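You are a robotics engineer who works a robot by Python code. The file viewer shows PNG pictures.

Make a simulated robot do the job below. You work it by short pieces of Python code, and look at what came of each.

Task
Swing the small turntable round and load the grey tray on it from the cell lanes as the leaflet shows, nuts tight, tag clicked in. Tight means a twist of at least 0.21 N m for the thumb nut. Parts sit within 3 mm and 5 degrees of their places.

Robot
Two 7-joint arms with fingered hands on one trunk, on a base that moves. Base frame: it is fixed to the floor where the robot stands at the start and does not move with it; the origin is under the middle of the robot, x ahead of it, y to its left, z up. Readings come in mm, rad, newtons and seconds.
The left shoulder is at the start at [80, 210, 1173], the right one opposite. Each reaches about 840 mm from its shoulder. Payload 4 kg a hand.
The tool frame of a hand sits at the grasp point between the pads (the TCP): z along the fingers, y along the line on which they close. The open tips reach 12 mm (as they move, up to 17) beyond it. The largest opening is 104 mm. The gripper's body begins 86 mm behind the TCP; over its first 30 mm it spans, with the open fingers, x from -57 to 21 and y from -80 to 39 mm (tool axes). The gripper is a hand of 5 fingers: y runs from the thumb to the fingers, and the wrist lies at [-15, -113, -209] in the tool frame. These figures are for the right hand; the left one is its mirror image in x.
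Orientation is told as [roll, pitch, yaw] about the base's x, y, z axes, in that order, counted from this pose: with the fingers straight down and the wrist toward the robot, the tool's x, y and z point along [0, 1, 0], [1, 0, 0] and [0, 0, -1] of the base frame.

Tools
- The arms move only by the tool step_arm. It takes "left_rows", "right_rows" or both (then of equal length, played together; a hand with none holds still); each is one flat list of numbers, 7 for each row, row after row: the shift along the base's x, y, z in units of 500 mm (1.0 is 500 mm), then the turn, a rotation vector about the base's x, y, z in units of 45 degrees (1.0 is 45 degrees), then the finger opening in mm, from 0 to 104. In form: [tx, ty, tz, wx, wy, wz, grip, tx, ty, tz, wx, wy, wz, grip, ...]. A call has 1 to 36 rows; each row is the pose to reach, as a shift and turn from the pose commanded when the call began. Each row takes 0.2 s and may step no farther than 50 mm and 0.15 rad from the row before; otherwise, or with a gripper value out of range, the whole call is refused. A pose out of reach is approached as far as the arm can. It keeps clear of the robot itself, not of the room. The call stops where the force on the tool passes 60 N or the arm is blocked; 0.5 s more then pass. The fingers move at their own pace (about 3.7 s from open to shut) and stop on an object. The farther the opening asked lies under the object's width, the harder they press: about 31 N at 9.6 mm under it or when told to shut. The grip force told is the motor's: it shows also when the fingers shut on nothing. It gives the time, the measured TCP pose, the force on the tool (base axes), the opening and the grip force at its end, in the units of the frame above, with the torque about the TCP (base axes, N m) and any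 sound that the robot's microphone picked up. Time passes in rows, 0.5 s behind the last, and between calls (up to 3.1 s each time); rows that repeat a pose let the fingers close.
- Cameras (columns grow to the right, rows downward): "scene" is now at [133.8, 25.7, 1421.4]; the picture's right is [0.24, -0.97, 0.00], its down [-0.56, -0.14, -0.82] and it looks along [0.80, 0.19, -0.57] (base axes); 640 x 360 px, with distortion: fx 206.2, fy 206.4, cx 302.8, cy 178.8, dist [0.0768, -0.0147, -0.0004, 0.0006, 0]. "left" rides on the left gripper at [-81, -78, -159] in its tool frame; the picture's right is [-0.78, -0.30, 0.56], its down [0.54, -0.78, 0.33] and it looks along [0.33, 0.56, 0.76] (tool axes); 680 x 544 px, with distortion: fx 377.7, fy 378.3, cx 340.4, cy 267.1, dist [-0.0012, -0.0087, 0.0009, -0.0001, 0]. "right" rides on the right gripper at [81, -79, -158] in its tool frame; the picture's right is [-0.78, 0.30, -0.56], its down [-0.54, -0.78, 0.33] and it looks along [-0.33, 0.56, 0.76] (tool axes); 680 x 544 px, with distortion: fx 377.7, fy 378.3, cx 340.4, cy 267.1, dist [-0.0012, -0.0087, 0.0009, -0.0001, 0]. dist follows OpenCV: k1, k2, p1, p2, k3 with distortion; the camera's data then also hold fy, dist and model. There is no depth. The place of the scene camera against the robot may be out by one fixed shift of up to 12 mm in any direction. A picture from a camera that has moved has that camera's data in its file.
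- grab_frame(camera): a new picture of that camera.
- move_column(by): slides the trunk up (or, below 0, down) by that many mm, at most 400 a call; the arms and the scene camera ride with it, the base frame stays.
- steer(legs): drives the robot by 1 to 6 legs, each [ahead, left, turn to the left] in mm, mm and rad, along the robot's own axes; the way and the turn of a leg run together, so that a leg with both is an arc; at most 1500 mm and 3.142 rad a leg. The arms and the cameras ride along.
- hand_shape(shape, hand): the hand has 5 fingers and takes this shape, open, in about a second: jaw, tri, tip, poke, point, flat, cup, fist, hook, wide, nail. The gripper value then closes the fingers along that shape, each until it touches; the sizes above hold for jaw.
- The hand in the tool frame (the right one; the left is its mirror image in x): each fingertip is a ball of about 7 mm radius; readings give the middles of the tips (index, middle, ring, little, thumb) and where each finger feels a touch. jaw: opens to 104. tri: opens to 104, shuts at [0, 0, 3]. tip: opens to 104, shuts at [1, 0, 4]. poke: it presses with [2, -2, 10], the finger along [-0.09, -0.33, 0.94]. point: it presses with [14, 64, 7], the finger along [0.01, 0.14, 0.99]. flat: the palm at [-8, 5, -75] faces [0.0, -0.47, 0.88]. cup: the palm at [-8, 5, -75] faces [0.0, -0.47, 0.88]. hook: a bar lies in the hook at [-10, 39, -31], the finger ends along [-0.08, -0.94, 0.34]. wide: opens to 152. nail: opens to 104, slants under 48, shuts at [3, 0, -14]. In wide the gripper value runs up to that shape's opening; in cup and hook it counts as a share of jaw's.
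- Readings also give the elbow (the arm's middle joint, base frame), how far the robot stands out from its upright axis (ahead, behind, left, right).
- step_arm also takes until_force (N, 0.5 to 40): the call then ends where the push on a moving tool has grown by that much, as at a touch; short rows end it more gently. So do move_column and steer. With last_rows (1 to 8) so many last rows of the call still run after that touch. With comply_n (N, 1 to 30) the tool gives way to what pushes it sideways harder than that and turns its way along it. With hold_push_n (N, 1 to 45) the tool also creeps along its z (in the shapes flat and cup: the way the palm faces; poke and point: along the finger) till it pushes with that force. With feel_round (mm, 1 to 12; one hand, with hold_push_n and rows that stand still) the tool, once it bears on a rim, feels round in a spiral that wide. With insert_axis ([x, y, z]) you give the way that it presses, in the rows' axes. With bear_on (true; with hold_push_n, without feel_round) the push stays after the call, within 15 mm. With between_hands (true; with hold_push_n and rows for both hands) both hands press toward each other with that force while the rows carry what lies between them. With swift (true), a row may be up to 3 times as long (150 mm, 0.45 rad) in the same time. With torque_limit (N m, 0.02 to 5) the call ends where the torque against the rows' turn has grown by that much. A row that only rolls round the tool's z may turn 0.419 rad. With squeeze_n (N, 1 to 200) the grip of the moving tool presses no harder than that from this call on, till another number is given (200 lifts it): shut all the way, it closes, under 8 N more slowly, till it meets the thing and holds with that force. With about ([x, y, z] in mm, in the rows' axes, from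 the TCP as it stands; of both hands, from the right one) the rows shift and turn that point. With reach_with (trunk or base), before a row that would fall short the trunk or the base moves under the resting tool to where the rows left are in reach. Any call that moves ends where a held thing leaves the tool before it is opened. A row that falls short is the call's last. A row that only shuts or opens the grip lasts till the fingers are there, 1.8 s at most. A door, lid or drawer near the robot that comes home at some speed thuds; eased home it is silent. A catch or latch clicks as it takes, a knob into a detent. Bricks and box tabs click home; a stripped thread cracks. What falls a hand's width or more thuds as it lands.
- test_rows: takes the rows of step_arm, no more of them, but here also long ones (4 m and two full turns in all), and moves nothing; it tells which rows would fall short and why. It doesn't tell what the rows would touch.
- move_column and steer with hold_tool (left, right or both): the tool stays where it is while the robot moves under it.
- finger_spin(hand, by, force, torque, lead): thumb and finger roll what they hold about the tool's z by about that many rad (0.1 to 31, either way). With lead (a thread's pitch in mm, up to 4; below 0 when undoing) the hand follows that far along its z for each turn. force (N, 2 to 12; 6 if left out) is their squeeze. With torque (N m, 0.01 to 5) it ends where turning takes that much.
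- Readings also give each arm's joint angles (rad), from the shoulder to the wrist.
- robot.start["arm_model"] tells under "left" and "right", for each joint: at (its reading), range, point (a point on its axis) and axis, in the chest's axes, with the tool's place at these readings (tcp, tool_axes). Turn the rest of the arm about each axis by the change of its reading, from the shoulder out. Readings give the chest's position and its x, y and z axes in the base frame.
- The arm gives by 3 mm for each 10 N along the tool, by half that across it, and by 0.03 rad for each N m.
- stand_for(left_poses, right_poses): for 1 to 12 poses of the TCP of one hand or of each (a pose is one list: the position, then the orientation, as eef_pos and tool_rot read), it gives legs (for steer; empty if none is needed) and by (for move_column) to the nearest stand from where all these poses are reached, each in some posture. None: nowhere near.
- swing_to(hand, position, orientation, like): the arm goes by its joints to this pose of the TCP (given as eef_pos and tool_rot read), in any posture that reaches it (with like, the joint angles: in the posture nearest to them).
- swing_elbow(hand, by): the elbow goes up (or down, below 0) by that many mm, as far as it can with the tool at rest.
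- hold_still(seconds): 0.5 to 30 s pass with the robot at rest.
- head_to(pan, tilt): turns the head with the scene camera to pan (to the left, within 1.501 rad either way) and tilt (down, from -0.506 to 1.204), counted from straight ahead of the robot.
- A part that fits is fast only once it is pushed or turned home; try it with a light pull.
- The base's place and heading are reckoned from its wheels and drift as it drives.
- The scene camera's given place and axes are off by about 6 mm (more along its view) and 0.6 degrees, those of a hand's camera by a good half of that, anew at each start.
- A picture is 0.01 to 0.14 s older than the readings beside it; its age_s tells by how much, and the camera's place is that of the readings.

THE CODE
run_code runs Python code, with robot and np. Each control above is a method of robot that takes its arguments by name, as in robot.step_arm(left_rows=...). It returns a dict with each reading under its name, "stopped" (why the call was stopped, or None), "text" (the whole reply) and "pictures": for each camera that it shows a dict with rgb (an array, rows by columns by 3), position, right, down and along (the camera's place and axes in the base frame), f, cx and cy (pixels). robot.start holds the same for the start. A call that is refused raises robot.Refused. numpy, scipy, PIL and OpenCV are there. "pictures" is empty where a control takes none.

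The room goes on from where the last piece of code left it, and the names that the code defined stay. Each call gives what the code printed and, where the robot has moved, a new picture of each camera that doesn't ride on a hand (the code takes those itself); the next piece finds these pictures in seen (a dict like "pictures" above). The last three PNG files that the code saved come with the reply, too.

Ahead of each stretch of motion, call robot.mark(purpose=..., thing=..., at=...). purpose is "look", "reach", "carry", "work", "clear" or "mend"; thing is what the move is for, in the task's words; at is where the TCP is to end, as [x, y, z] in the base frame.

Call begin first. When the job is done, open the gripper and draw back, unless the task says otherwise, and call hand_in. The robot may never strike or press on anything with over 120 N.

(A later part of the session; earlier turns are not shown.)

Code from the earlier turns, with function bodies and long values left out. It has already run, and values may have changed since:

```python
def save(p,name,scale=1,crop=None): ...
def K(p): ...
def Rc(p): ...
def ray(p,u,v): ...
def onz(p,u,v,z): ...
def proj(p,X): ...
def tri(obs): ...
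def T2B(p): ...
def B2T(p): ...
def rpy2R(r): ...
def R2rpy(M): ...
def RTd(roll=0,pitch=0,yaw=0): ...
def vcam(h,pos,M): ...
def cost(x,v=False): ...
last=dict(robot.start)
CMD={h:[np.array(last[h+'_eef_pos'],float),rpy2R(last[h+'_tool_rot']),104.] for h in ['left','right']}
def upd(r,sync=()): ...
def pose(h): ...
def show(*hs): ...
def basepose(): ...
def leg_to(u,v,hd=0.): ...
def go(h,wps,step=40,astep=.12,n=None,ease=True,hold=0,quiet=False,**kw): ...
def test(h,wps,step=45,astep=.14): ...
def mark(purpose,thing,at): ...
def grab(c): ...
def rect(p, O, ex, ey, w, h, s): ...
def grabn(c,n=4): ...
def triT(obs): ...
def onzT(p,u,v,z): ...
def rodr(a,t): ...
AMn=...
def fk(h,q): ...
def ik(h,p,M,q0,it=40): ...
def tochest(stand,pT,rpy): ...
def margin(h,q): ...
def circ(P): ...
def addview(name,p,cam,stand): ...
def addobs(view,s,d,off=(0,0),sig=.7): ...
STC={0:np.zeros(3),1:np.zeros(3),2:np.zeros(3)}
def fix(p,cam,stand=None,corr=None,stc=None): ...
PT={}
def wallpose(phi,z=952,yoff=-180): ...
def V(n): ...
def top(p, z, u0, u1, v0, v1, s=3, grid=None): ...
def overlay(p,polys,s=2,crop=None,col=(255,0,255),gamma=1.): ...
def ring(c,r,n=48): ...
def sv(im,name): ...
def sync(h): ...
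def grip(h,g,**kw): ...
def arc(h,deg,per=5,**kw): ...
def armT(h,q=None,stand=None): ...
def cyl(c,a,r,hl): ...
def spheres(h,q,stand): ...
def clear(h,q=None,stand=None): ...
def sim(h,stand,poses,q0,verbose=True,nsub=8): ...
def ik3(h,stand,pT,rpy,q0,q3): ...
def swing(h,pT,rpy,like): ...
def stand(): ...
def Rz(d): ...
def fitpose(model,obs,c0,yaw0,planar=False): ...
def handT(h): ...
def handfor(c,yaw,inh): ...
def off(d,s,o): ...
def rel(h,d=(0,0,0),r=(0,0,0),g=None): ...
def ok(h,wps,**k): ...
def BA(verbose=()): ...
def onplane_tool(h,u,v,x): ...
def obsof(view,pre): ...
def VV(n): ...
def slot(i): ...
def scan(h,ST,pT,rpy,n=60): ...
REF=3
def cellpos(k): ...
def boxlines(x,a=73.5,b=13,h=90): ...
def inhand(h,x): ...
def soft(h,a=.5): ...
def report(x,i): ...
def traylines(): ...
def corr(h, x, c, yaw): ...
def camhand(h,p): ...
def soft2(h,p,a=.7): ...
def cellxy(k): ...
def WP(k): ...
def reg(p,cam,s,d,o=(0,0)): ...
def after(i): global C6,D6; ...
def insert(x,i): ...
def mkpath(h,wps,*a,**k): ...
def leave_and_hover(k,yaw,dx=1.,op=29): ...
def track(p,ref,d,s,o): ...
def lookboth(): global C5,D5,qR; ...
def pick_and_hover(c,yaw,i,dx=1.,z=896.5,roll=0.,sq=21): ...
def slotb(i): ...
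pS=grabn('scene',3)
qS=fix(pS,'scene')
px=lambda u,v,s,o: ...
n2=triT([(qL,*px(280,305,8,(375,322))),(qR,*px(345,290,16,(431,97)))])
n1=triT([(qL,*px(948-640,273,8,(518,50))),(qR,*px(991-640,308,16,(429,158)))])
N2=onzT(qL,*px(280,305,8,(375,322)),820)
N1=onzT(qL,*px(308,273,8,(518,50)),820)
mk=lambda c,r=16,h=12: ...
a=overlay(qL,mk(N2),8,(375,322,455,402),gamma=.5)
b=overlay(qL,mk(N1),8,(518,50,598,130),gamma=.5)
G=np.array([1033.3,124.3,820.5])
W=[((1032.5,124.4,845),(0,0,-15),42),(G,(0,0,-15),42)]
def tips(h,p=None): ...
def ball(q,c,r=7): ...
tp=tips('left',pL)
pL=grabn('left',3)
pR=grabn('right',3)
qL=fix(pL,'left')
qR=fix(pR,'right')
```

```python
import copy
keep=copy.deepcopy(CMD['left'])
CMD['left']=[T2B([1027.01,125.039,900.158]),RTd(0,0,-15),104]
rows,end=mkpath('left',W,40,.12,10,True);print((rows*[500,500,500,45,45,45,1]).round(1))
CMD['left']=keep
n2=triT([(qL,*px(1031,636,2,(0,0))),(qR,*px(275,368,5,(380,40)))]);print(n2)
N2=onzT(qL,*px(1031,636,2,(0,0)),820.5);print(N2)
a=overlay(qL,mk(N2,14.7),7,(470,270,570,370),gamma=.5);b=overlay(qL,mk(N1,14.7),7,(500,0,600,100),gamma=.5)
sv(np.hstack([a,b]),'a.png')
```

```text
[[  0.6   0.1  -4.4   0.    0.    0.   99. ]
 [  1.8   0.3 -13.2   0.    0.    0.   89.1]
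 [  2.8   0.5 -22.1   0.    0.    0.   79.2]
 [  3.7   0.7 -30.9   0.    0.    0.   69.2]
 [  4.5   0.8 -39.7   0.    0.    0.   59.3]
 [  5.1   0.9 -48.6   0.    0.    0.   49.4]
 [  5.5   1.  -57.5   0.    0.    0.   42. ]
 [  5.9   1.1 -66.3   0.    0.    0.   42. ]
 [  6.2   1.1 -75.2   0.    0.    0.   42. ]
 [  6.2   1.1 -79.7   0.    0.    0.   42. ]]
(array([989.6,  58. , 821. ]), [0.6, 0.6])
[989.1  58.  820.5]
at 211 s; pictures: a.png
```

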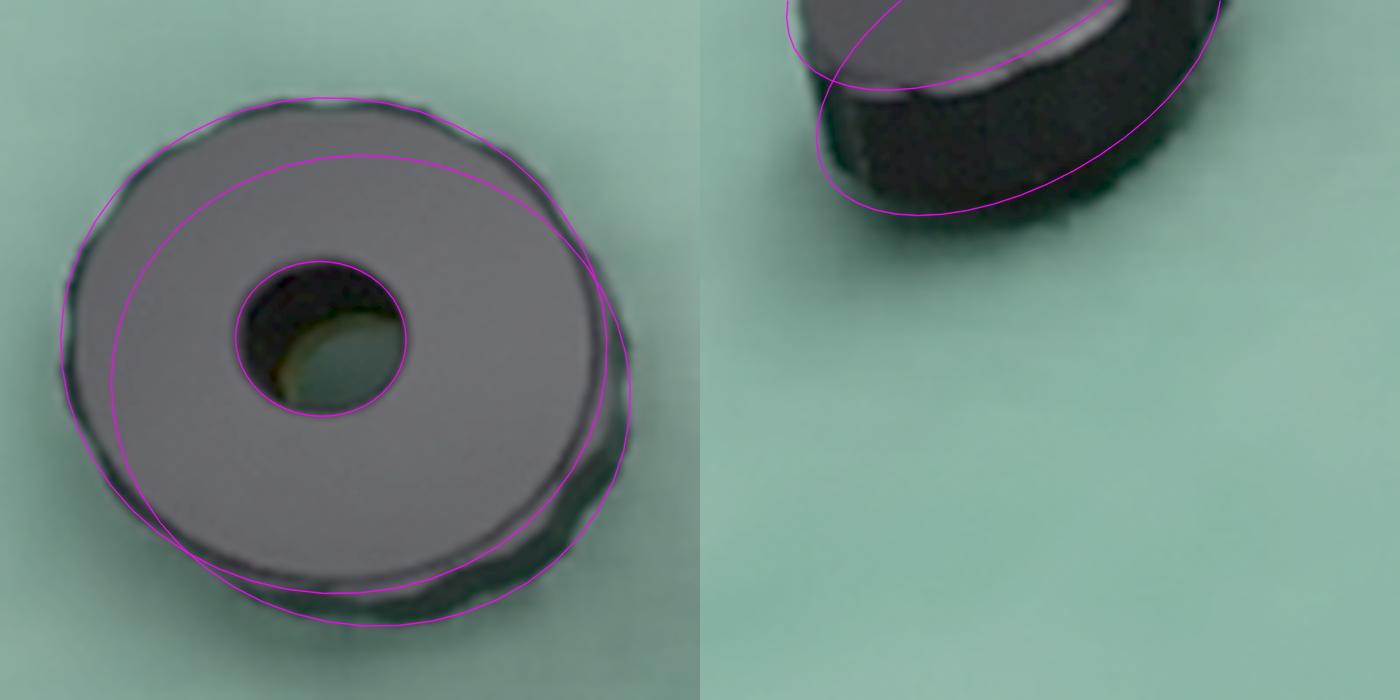

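```python
print({k:v.round(0).tolist() for k,v in PT.items() if -200<v[1]<250 and 700<v[0]<1000 and v[2]<880})
for z in (807,830,840,850): print(z,onzT(qL,*px(860,1080,2,(0,0)),z),onzT(qL,*px(1355,690,2,(0,0)),z))
print(AMn['left']['rg'])
```

```text
{'lnFR': [741.0, -179.0, 809.0], 'lnFL': [747.0, 153.0, 810.0]}
807 [950.8 147.5 807. ] [948.3  26.4 807. ]
830 [949.4 136.8 830. ] [947.3  31.4 830. ]
840 [948.9 132.1 840. ] [946.8  33.6 840. ]
850 [948.3 127.5 850. ] [946.4  35.8 850. ]
[[-1.867  1.867]
 [-1.152  2.164]
 [-2.566  2.566]
 [ 0.035  2.566]
 [-2.862  2.862]
 [-2.007  2.007]
 [-3.002  3.002]]
at 211 s; pictures: none, as the robot has not moved
```

```python
G=np.array([989.3,58.0,820.])
W=[((1028,116,852),(0,0,-24),42),((995,66,858),(0,0,-64),42),((989.3,58,838),(0,0,-70),42)]
ok('left',W+[(G,None,None)]);mark('mend','thumb nut',G)
go('left',W,n=11)
pL=grabn('left',3);qL=fix(pL,'left');print(last['left_fingertips'],camhand('left',pL)[0])
tp=tips('left',pL);print(tp[[0,4]])
sv(overlay(qL,mk(N2,14.7)+[ball(qL,tp[0]),ball(qL,tp[4])],5,(260,230,460,430),gamma=.6),'a.png')
```

```text
t 213.5 stopped None []
left T [988.9  57.6 838.9] [ -0.3  -0.1 -70. ] F(T) [ 0.3 -0.1  0.1] M [-0.    0.02 -0.01] w 41.3 gf 0.1 q [0.916, 1.068, -1.689, 0.67, 2.054, -1.094, -1.709] elb [ 692.  150. 1175.]
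[[-0.9, 28.4, 3.6], [9.1, -3.5, -47.5], [25.2, -7.2, -55.1], [36.5, -7.1, -61.8], [0.9, -28.8, 3.7]] [988.865  58.34  836.965]
[[997.695  31.336 833.341]
 [979.863  85.715 833.289]]
at 214 s; pictures: scene, a.png
```

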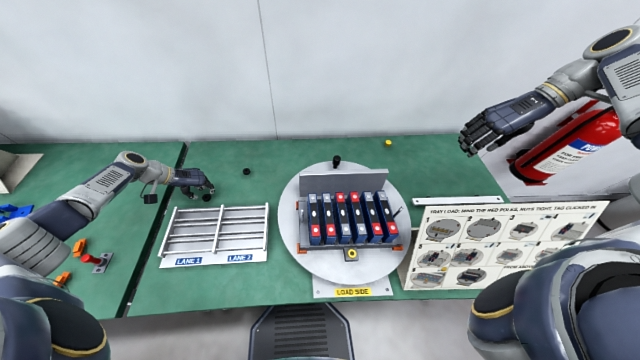

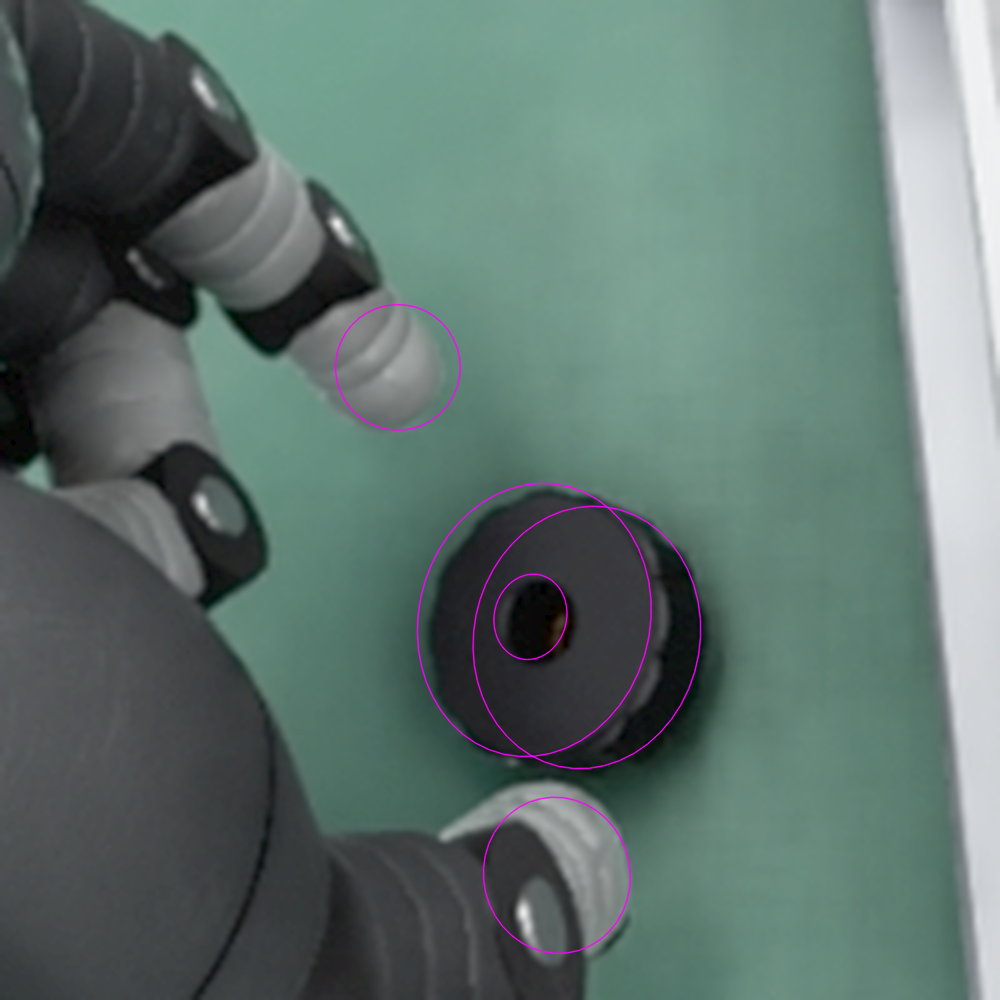

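```python
G=np.array([989.1,58.0,819.5]);mark('reach','thumb nut',G)
go('left',[(G,None,None)],n=4,until_force=3)
pL=grabn('left',3);qL=fix(pL,'left');print(last['left_fingertips'],camhand('left',pL)[0])
tp=tips('left',pL);print(tp[[0,4]])
sv(overlay(qL,mk(N2,14.7)+[ball(qL,tp[0]),ball(qL,tp[4])],5,(260,230,460,430),gamma=.6),'a.png')
```

```text
t 214.8 stopped None []
left T [989.2  57.4 819.5] [ -0.3  -0.1 -69.8] F(T) [-0.2  0.3 -0.7] M [ 0.02 -0.02  0.04] w 41.3 gf 0.0 q [0.873, 1.033, -1.663, 0.586, 2.058, -1.094, -1.763] elb [ 699.  140. 1166.]
[[-0.9, 28.4, 3.6], [9.1, -3.5, -47.5], [25.2, -7.2, -55.1], [36.5, -7.1, -61.8], [0.9, -28.8, 3.7]] [989.702  58.339 819.249]
[[998.586  31.344 815.689]
 [980.643  85.687 815.509]]
at 215 s; pictures: scene, a.png
```

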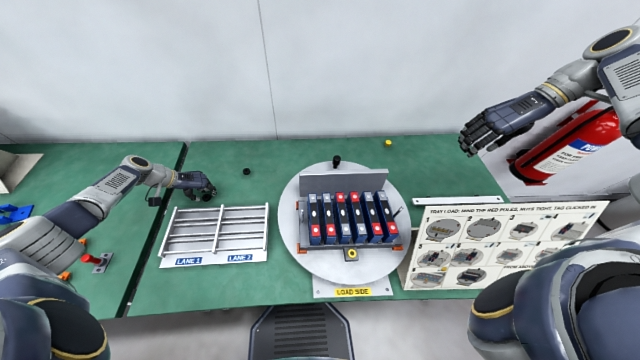

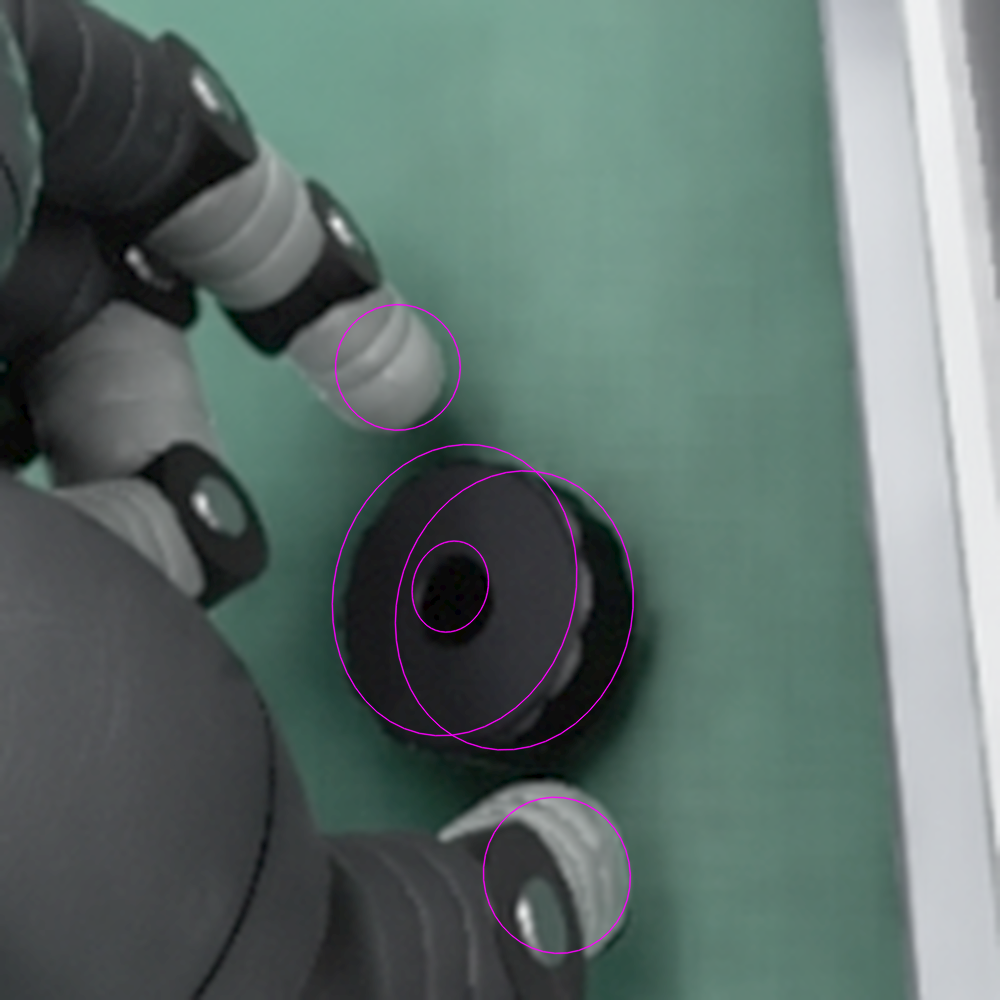

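```python
grip('left',0,squeeze_n=8)
pL=grabn('left',3);qL=fix(pL,'left');print(last['left_fingertips'],camhand('left',pL)[0])
tp=tips('left',pL);print(tp[[0,4]])
sv(overlay(qL,mk(N2,14.7)+[ball(qL,tp[0]),ball(qL,tp[4])],5,(260,230,460,430),gamma=.6),'a.png');print(last['text'])
```

```text
t 216.3 stopped None []
left T [989.1  57.7 819.5] [ -0.3   0.  -69.8] F(T) [-0.4  1.5  0.5] M [-0.03 -0.01 -0.01] w 25.3 gf 7.7 q [0.873, 1.033, -1.663, 0.588, 2.058, -1.093, -1.761] elb [ 699.  140. 1166.]
   left_touch [[-1.1, 14.6, 4.3], None, None, None, [0.9, -14.1, 3.1]]
[[-0.3, 18.6, 3.5], [8.8, -4.0, -52.6], [24.2, -7.2, -59.8], [36.1, -8.3, -65.0], [0.9, -18.7, 3.7]] [989.591  58.699 819.322]
[[995.689  41.122 815.833]
 [983.986  76.559 815.609]]
t: 216.3
left_eef_pos: [929.0, 344.4, 819.5]
left_tool_rot: [-0.005, 0.0, -0.922]
left_wrist_force: [-0.8, 1.3, 0.5]
left_mean force: [-0.03, 0.07, 0.24]
left_ft_torque: [-0.03, -0.02, -0.01]
left_width: 25.3
left_grip_force: 7.7
left_shape: tip
left_fingertips: [[-0.3, 18.6, 3.5], [8.8, -4.0, -52.6], [24.2, -7.2, -59.8], [36.1, -8.3, -65.0], [0.9, -18.7, 3.7]]
left_touch: [[-1.1, 14.6, 4.3], -, -, -, [0.9, -14.1, 3.1]]
left_joint angles: [0.873, 1.033, -1.663, 0.588, 2.058, -1.093, -1.761]
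left_elbow: [627.1, 338.3, 1165.7]
right_eef_pos: [1104.1, -470.4, 1108.2]
right_tool_rot: [-0.004, -0.004, 2.041]
right_wrist_force: [0.2, 0.3, 0.0]
right_mean force: [-0.3, -0.16, 0.02]
right_ft_torque: [0.0, -0.01, 0.04]
right_width: 42.9
right_grip_force: 0.1
right_shape: jaw
right_fingertips: [[6.1, 27.9, 3.6], [-10.7, 28.2, 3.1], [-28.1, 29.3, 0.8], [-41.7, 31.0, -11.1], [0.2, -28.7, 3.0]]
right_joint angles: [1.028, 1.576, -1.583, 0.548, 2.124, -1.944, -2.131]
right_elbow: [866.6, -528.7, 1322.6]
left joints allow a turn about the tool's z of: [0.349, -0.698]
trunk travel left (down, up): [-694.0, 146.0]
robot x, y, heading: [524.0, -132.6, 0.286]
stands out: [591.0, 270.0, 514.0, 655.0]
chest position: [528.1, -131.0, 1318.8]
chest axes: [[0.9592, 0.2826, -0.0028], [-0.2826, 0.9592, 0.0004], [0.0028, 0.0004, 1.0]]
head pan, tilt: [-0.051, 0.977]
at 216 s; pictures: scene, a.png
```

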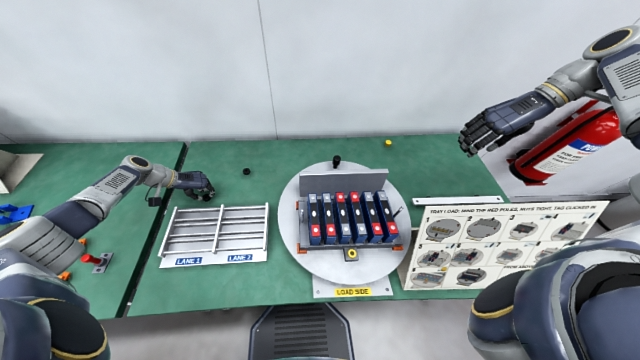

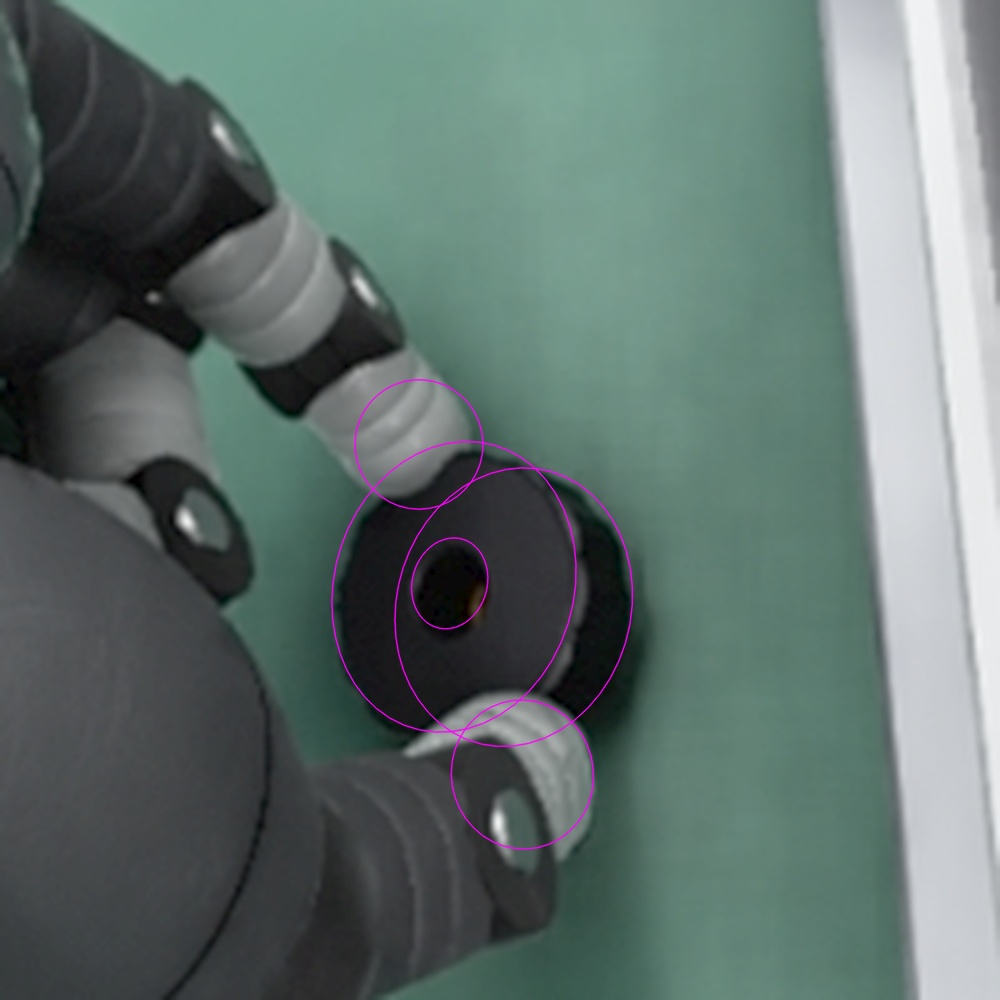

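```python
for ST in [(530,-555,1319,-1),(530,-555,1290,-1)]:
    print(ST)
    qs=sim('right',ST,[((986,-1049,1108+ST[2]-1319),(0,0,100)),((950,-930,1000),(0,0,150)),((916,-891,900),(0,0,179)),((916,-891,825),(0,0,179)),((930,-891,1020),(0,0,179)),((930,-600,1020),(0,0,179)),((860,-460,1010),(0,0,179)),((829,-448,1000),(0,0,179)),((829,-448,960),(0,0,179))],last['right_joint angles'])
    ql=sim('left',ST,[((925,-260,1020),(0,0,-70)),((833,-304,1000),(0,0,-70)),((833,-304,975),(0,0,-70)),((833,-304,975),(0,0,-110)),((1000,-150,1000),(0,0,-50)),((1106,-82,820),(0,0,-20)),((1000,-150,1020),(0,0,-50)),((826,-593,1020),(0,0,-60)),((826,-593,975),(0,0,-60)),((826,-593,975),(0,0,-100))],last['left_joint angles'])
```

```text
(530, -555, 1319, -1)
[  986 -1049  1108] [  0   0 100] err 0.000 m 0.06 [ 1.    1.57 -1.59  0.52  2.12 -1.95 -2.14] elb [  747. -1033.  1320.] wr [ 1020. -1158.  1317.] (182, 'elbow')
[ 950 -930 1000] [  0   0 150] err 0.000 m 0.13 [ 0.92  1.42 -1.75  1.    1.9  -1.87 -2.52] elb [  766. -1018.  1277.] wr [1056. -974. 1209.] (129, 'hand')
[ 916 -891  900] [  0   0 179] err 0.000 m 0.21 [ 0.83  1.27 -1.93  1.13  1.66 -1.73 -2.79] elb [ 784. -995. 1236.] wr [1030. -878. 1109.] (99, 'elbow')
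[ 916 -891  825] [  0   0 179] err 0.001 m 0.11 [ 0.74  1.12 -1.98  0.9   1.61 -1.61 -2.89] elb [ 793. -968. 1196.] wr [1030. -878. 1034.] (60, 'elbow')
[ 930 -891 1020] [  0   0 179] err 0.000 m 0.08 [ 0.86  1.48 -1.79  1.26  1.82 -1.93 -2.71] elb [  782. -1010.  1298.] wr [1044. -878. 1229.] (73, 'elbow')
[ 930 -600 1020] [  0   0 179] err 0.000 m 0.22 [ 0.18  1.4  -1.65  1.15  1.99 -1.78 -2.13] elb [ 893. -844. 1270.] wr [1044. -587. 1229.] (104, 'hand')
[ 860 -460 1010] [  0   0 179] err 0.000 m 0.37 [-0.19  1.36 -1.61  1.06  2.02 -1.64 -1.9 ] elb [ 899. -736. 1257.] wr [ 974. -447. 1219.] (89, 'hand')
[ 829 -448 1000] [  0   0 179] err 0.000 m 0.43 [-0.22  1.33 -1.62  1.13  2.01 -1.57 -1.82] elb [ 896. -729. 1250.] wr [ 943. -435. 1209.] (128, 'hand')
[ 829 -448  960] [  0   0 179] err 0.000 m 0.48 [-0.24  1.26 -1.66  1.07  1.97 -1.53 -1.88] elb [ 890. -725. 1231.] wr [ 943. -435. 1169.] (123, 'elbow')
[ 925 -260 1020] [  0   0 -70] err 0.000 m 0.37 [ 1.5   1.41 -1.77  1.72  1.97 -1.08 -1.15] elb [ 620.  -50. 1274.] wr [ 900. -148. 1229.] (331, 'hand')
[ 833 -304 1000] [  0   0 -70] err 0.000 m 0.12 [ 1.75  1.4  -1.96  2.07  1.8  -0.93 -1.06] elb [ 548.  -58. 1275.] wr [ 808. -192. 1209.] (262, 'hand')
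[ 833 -304  975] [  0   0 -70] err 0.000 m 0.12 [ 1.74  1.35 -2.02  2.03  1.75 -0.9  -1.1 ] elb [ 550.  -59. 1262.] wr [ 808. -192. 1184.] (262, 'hand')
[ 833 -304  975] [   0    0 -110] err 0.000 m 0.42 [ 1.45  1.34 -1.92  1.82  1.93 -1.28 -1.64] elb [ 636.  -54. 1259.] wr [ 886. -203. 1184.] (257, 'hand')
[1000 -150 1000] [  0   0 -50] err 0.000 m 0.45 [ 1.42  1.39 -1.74  1.31  2.04 -1.03 -1.17] elb [ 644.  -53. 1269.] wr [ 939.  -53. 1209.] (285, 'hand')
[1106  -82  820] [  0   0 -20] err 0.001 m 0.34 [ 0.92  1.04 -1.61  0.38  2.11 -0.73 -1.28] elb [ 759. -131. 1170.] wr [1004.  -29. 1029.] (352, 'upper')
[1000 -150 1020] [  0   0 -50] err 0.001 m 0.44 [ 1.43  1.42 -1.72  1.33  2.05 -1.06 -1.14] elb [ 642.  -51. 1279.] wr [ 939.  -53. 1229.] (353, 'upper')
[ 826 -593 1020] [  0   0 -60] err 0.001 m 0.37 [ 0.51  1.24 -1.86  2.2   0.68 -1.07  0.84] elb [ 857. -196. 1230.] wr [ 782. -487. 1229.] (29, 'hand')
[ 826 -593  975] [  0   0 -60] err 0.000 m 0.44 [ 0.54  1.15 -1.99  2.12  0.52 -0.99  0.84] elb [ 845. -194. 1205.] wr [ 782. -487. 1184.] (21, 'hand')
[ 826 -593  975] [   0    0 -100] err 0.001 m 0.39 [ 0.35  1.62 -2.18  1.91  1.64 -0.35 -0.33] elb [ 890. -233. 1348.] wr [ 860. -484. 1184.] (11, 'hand')
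(530, -555, 1290, -1)
[  986 -1049  1079] [  0   0 100] err 0.000 m 0.06 [ 1.    1.57 -1.59  0.52  2.12 -1.95 -2.14] elb [  747. -1033.  1291.] wr [ 1020. -1158.  1288.] (154, 'elbow')
[ 950 -930 1000] [  0   0 150] err 0.000 m 0.09 [ 0.93  1.47 -1.72  1.04  1.93 -1.92 -2.49] elb [  764. -1022.  1262.] wr [1056. -974. 1209.] (123, 'elbow')
[ 916 -891  900] [  0   0 179] err 0.000 m 0.23 [ 0.85  1.32 -1.9   1.19  1.69 -1.78 -2.76] elb [  780. -1003.  1221.] wr [1030. -878. 1109.] (84, 'elbow')
[ 916 -891  825] [  0   0 179] err 0.001 m 0.16 [ 0.78  1.18 -1.96  1.    1.62 -1.66 -2.84] elb [ 789. -981. 1182.] wr [1030. -878. 1034.] (45, 'elbow')
[ 930 -891 1020] [  0   0 179] err 0.000 m 0.03 [ 0.87  1.53 -1.75  1.29  1.85 -1.98 -2.69] elb [  780. -1013.  1282.] wr [1044. -878. 1229.] (58, 'elbow')
[ 930 -600 1020] [  0   0 179] err 0.000 m 0.19 [ 0.18  1.45 -1.63  1.17  2.04 -1.82 -2.1 ] elb [ 894. -846. 1257.] wr [1044. -587. 1229.] (104, 'hand')
[ 860 -460 1010] [  0   0 179] err 0.000 m 0.34 [-0.18  1.42 -1.6   1.09  2.07 -1.67 -1.86] elb [ 902. -738. 1246.] wr [ 974. -447. 1219.] (89, 'hand')
[ 829 -448 1000] [  0   0 179] err 0.000 m 0.41 [-0.21  1.39 -1.61  1.16  2.06 -1.6  -1.79] elb [ 900. -731. 1239.] wr [ 943. -435. 1209.] (128, 'hand')
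[ 829 -448  960] [  0   0 179] err 0.000 m 0.46 [-0.22  1.32 -1.65  1.11  2.02 -1.55 -1.84] elb [ 896. -728. 1219.] wr [ 943. -435. 1169.] (118, 'elbow')
[ 925 -260 1020] [  0   0 -70] err 0.001 m 0.36 [ 1.51  1.46 -1.71  1.75  2.01 -1.12 -1.11] elb [ 618.  -48. 1260.] wr [ 900. -148. 1229.] (331, 'hand')
[ 833 -304 1000] [  0   0 -70] err 0.000 m 0.11 [ 1.76  1.45 -1.87  2.11  1.86 -0.98 -1.03] elb [ 545.  -56. 1260.] wr [ 808. -192. 1209.] (262, 'hand')
[ 833 -304  975] [  0   0 -70] err 0.000 m 0.12 [ 1.75  1.4  -1.94  2.07  1.8  -0.94 -1.06] elb [ 547.  -58. 1247.] wr [ 808. -192. 1184.] (262, 'hand')
[ 833 -304  975] [   0    0 -110] err 0.000 m 0.41 [ 1.46  1.39 -1.85  1.86  1.98 -1.33 -1.6 ] elb [ 633.  -51. 1243.] wr [ 886. -203. 1184.] (257, 'hand')
[1000 -150 1000] [  0   0 -50] err 0.000 m 0.44 [ 1.43  1.44 -1.71  1.34  2.06 -1.07 -1.13] elb [ 641.  -50. 1255.] wr [ 939.  -53. 1209.] (285, 'hand')
[1106  -82  820] [  0   0 -20] err 0.000 m 0.50 [ 1.    1.1  -1.68  0.54  2.06 -0.72 -1.15] elb [ 745. -113. 1157.] wr [1004.  -29. 1029.] (335, 'upper')
[1000 -150 1020] [  0   0 -50] err 0.000 m 0.43 [ 1.43  1.48 -1.68  1.35  2.08 -1.09 -1.1 ] elb [ 640.  -49. 1265.] wr [ 939.  -53. 1229.] (335, 'upper')
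[ 826 -593 1020] [  0   0 -60] err 0.001 m 0.33 [ 0.46  1.46 -1.82  2.23  0.81 -1.02  0.96] elb [ 876. -203. 1262.] wr [ 782. -487. 1229.] (29, 'hand')
[ 826 -593  975] [  0   0 -60] err 0.000 m 0.39 [ 0.47  1.34 -1.96  2.17  0.62 -0.96  0.97] elb [ 870. -203. 1230.] wr [ 782. -487. 1184.] (21, 'hand')
[ 826 -593  975] [   0    0 -100] err 0.001 m 0.42 [ 0.35  1.74 -2.15  1.96  1.79 -0.35 -0.38] elb [ 886. -235. 1351.] wr [ 861. -484. 1184.] (12, 'hand')
at 216 s; pictures: none, as the robot has not moved
```

```python
W=[((988,58,860),(0,0,-70),None),((860,16,1022),(0,0,-70),None)]
ok('left',W);mark('carry','thumb nut',(860,16,1022))
go('left',W,step=32)
pL=grabn('left',2);save(pL,'a.png',2)
print(B2T(pS['position']))
for uv in [(1130,300),(1060,350),(1230,430),(1270,380)]:
    d=ray(qS,uv[0]/2,uv[1]/2) if 'ray' in globals() else None
    if d is not None:
        d=B2T(d);o=B2T(qS['position']);print(uv,(o+d*(1240-o[0])/d[0]).round(0))
print(leg_to(530,-555,np.radians(-1)))
```

```text
t 218.6 stopped None []
left T [ 860.3   14.8 1023. ] [ -0.2   0.  -69.7] F(T) [-0.2  0.6 -0.8] M [0.02 0.   0.03] w 25.2 gf 8.2 q [1.484, 1.428, -1.765, 1.723, 1.988, -1.068, -1.143] elb [ 555.  228. 1280.]
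   left_touch [[-1.2, 14.7, 3.8], None, None, None, [0.9, -15.0, 2.9]]
[ 576.581 -284.612 1533.2  ]
(1130, 300) [[1240.  378. 2196.]
 [ 576. -285. 1531.]]
(1060, 350) [[1240.  378. 2196.]
 [ 576. -285. 1531.]]
(1230, 430) [[1240.  378. 2196.]
 [ 576. -285. 1531.]]
(1270, 380) [[1240.  378. 2196.]
 [ 576. -284. 1531.]]
[71.55776023926138, -273.91578291869035, -0.006747319680907225]
at 219 s; pictures: scene, a.png
```

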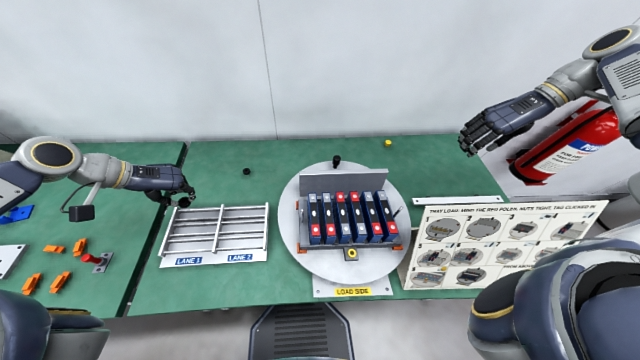

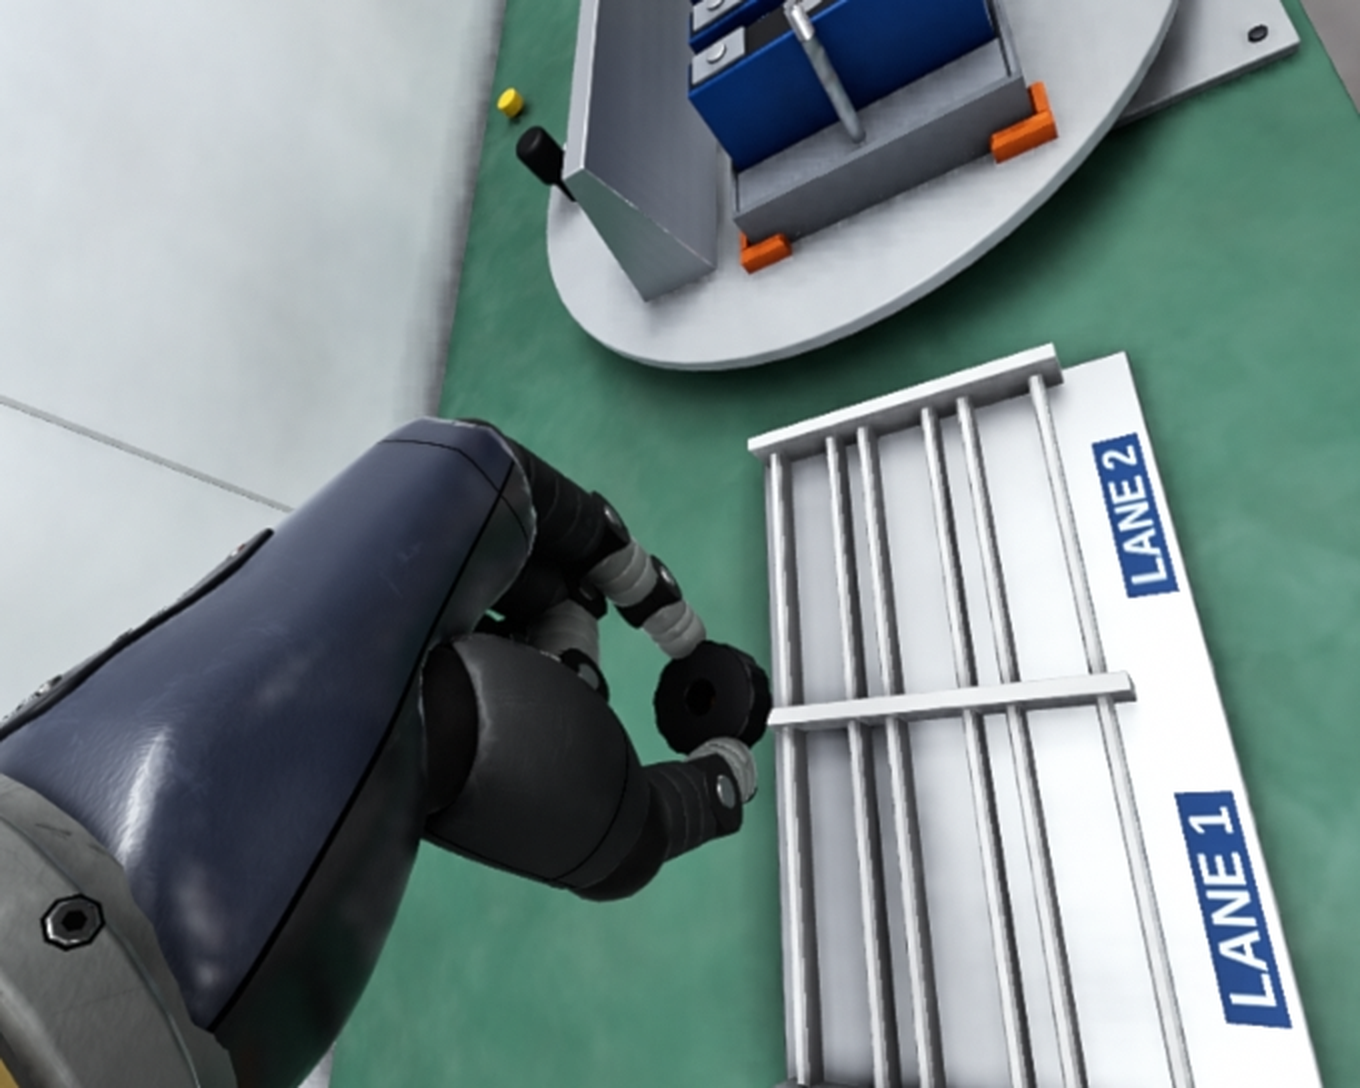

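```python
addview('N2',pL,'left',3)
for uv in [(1130,300),(1060,350),(1230,430),(1270,380)]:
    o,d=ray(qS,uv[0]/2,uv[1]/2);d=B2T(d);o=B2T(o);print(uv,(o+d*(1240-o[0])/d[0]).round(0),(o+d*(0-o[2])/d[2]).round(0))
print('table corner',onzT(qS,935/2,268/2,807))
print('base front',onzT(qS,550/2,612/2,300),onzT(qS,503/2,660/2,300),onzT(qS,703/2,660/2,300))
print(clear('right'),clear('left'),STC,REF)
save(seen['scene'],'a.png',5,(440,80,640,280))
```

```text
(1130, 300) [ 1240. -1676.   676.] [ 1765. -2775.     0.]
(1060, 350) [ 1240. -1710.   450.] [ 1516. -2302.     0.]
(1230, 430) [ 1240. -3126.  -301.] [ 1131. -2660.     0.]
(1270, 380) [ 1240. -2678.   178.] [ 1328. -2993.     0.]
table corner [ 1264.7 -1117.3   807. ]
base front [ 642.2 -160.2  300. ] [557.8 -52.2 300. ] [ 527.4 -521.6  300. ]
(141, 'hand') (581, 'hand') {0: array([  0.705,   7.517, -13.309]), 1: array([-4.095,  0.257, -7.804]), 2: array([ 0.38 , -1.598, -2.036]), 3: array([0., 0., 0.])} 3
at 219 s; pictures: a.png
```

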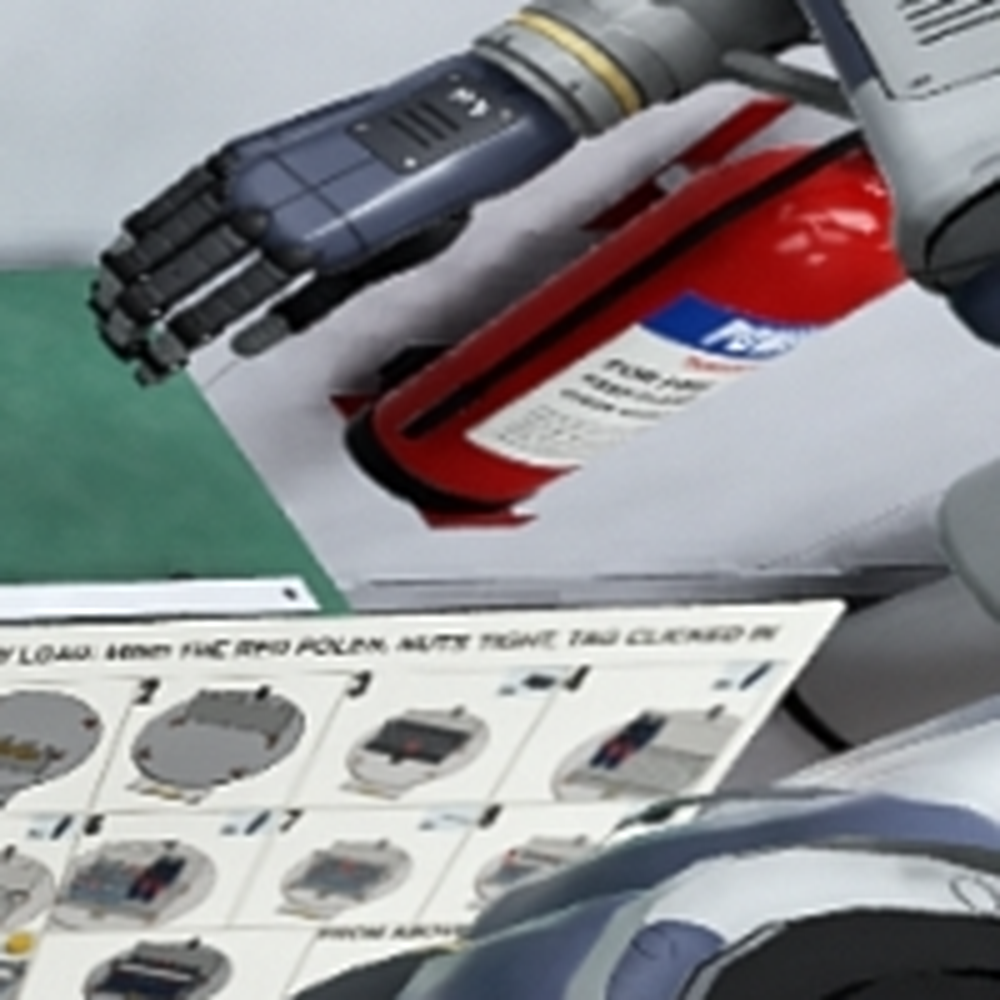

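```python
mark('reach','bar',(986,-1049,1108))
r=robot.steer(legs=[leg_to(530,-555,np.radians(-1))]);upd(r,sync=['left','right']);show('left','right');print(stand())
pL=grabn('left',4);pR=grabn('right',4);pS=grabn('scene',4)
soft2('left',pL);soft2('right',pR)
save(pL,'a.png',2);save(pR,'b.png',2);save(pS,'c.png',2)
```

```text
t 221.2 stopped None []
left T [ 931.3 -264.  1024.2] [ -0.2   0.1 -70.8] F(T) [-0.6  0.1 -0.4] M [-0.02 -0.   -0.02] w 25.2 gf 7.9 q [1.484, 1.428, -1.765, 1.723, 1.988, -1.07, -1.143] elb [ 627.  -48. 1283.]
   left_touch [[-0.2, 14.8, 4.2], None, None, None, [1.3, -13.3, 3.7]]
right T [  978.2 -1053.3  1108.8] [-0.1 -0.2 99. ] F(T) [ 0.6 -0.4  0.7] M [-0.01  0.02 -0.02] w 42.9 gf 0.1 q [1.026, 1.576, -1.585, 0.545, 2.124, -1.946, -2.131] elb [  736. -1035.  1322.]
(np.float64(527.8563801383633), np.float64(-554.2243531877625), np.float64(1317.7), np.float64(-1.472843751954691))
offset [ 0.2 -0.7 -0.9] [-0.  0.  0.]
offset [ 0.9  0.3 -0.4] [-0.  -0.1 -0. ]
at 221 s; pictures: scene, a.png, b.png, c.png
```

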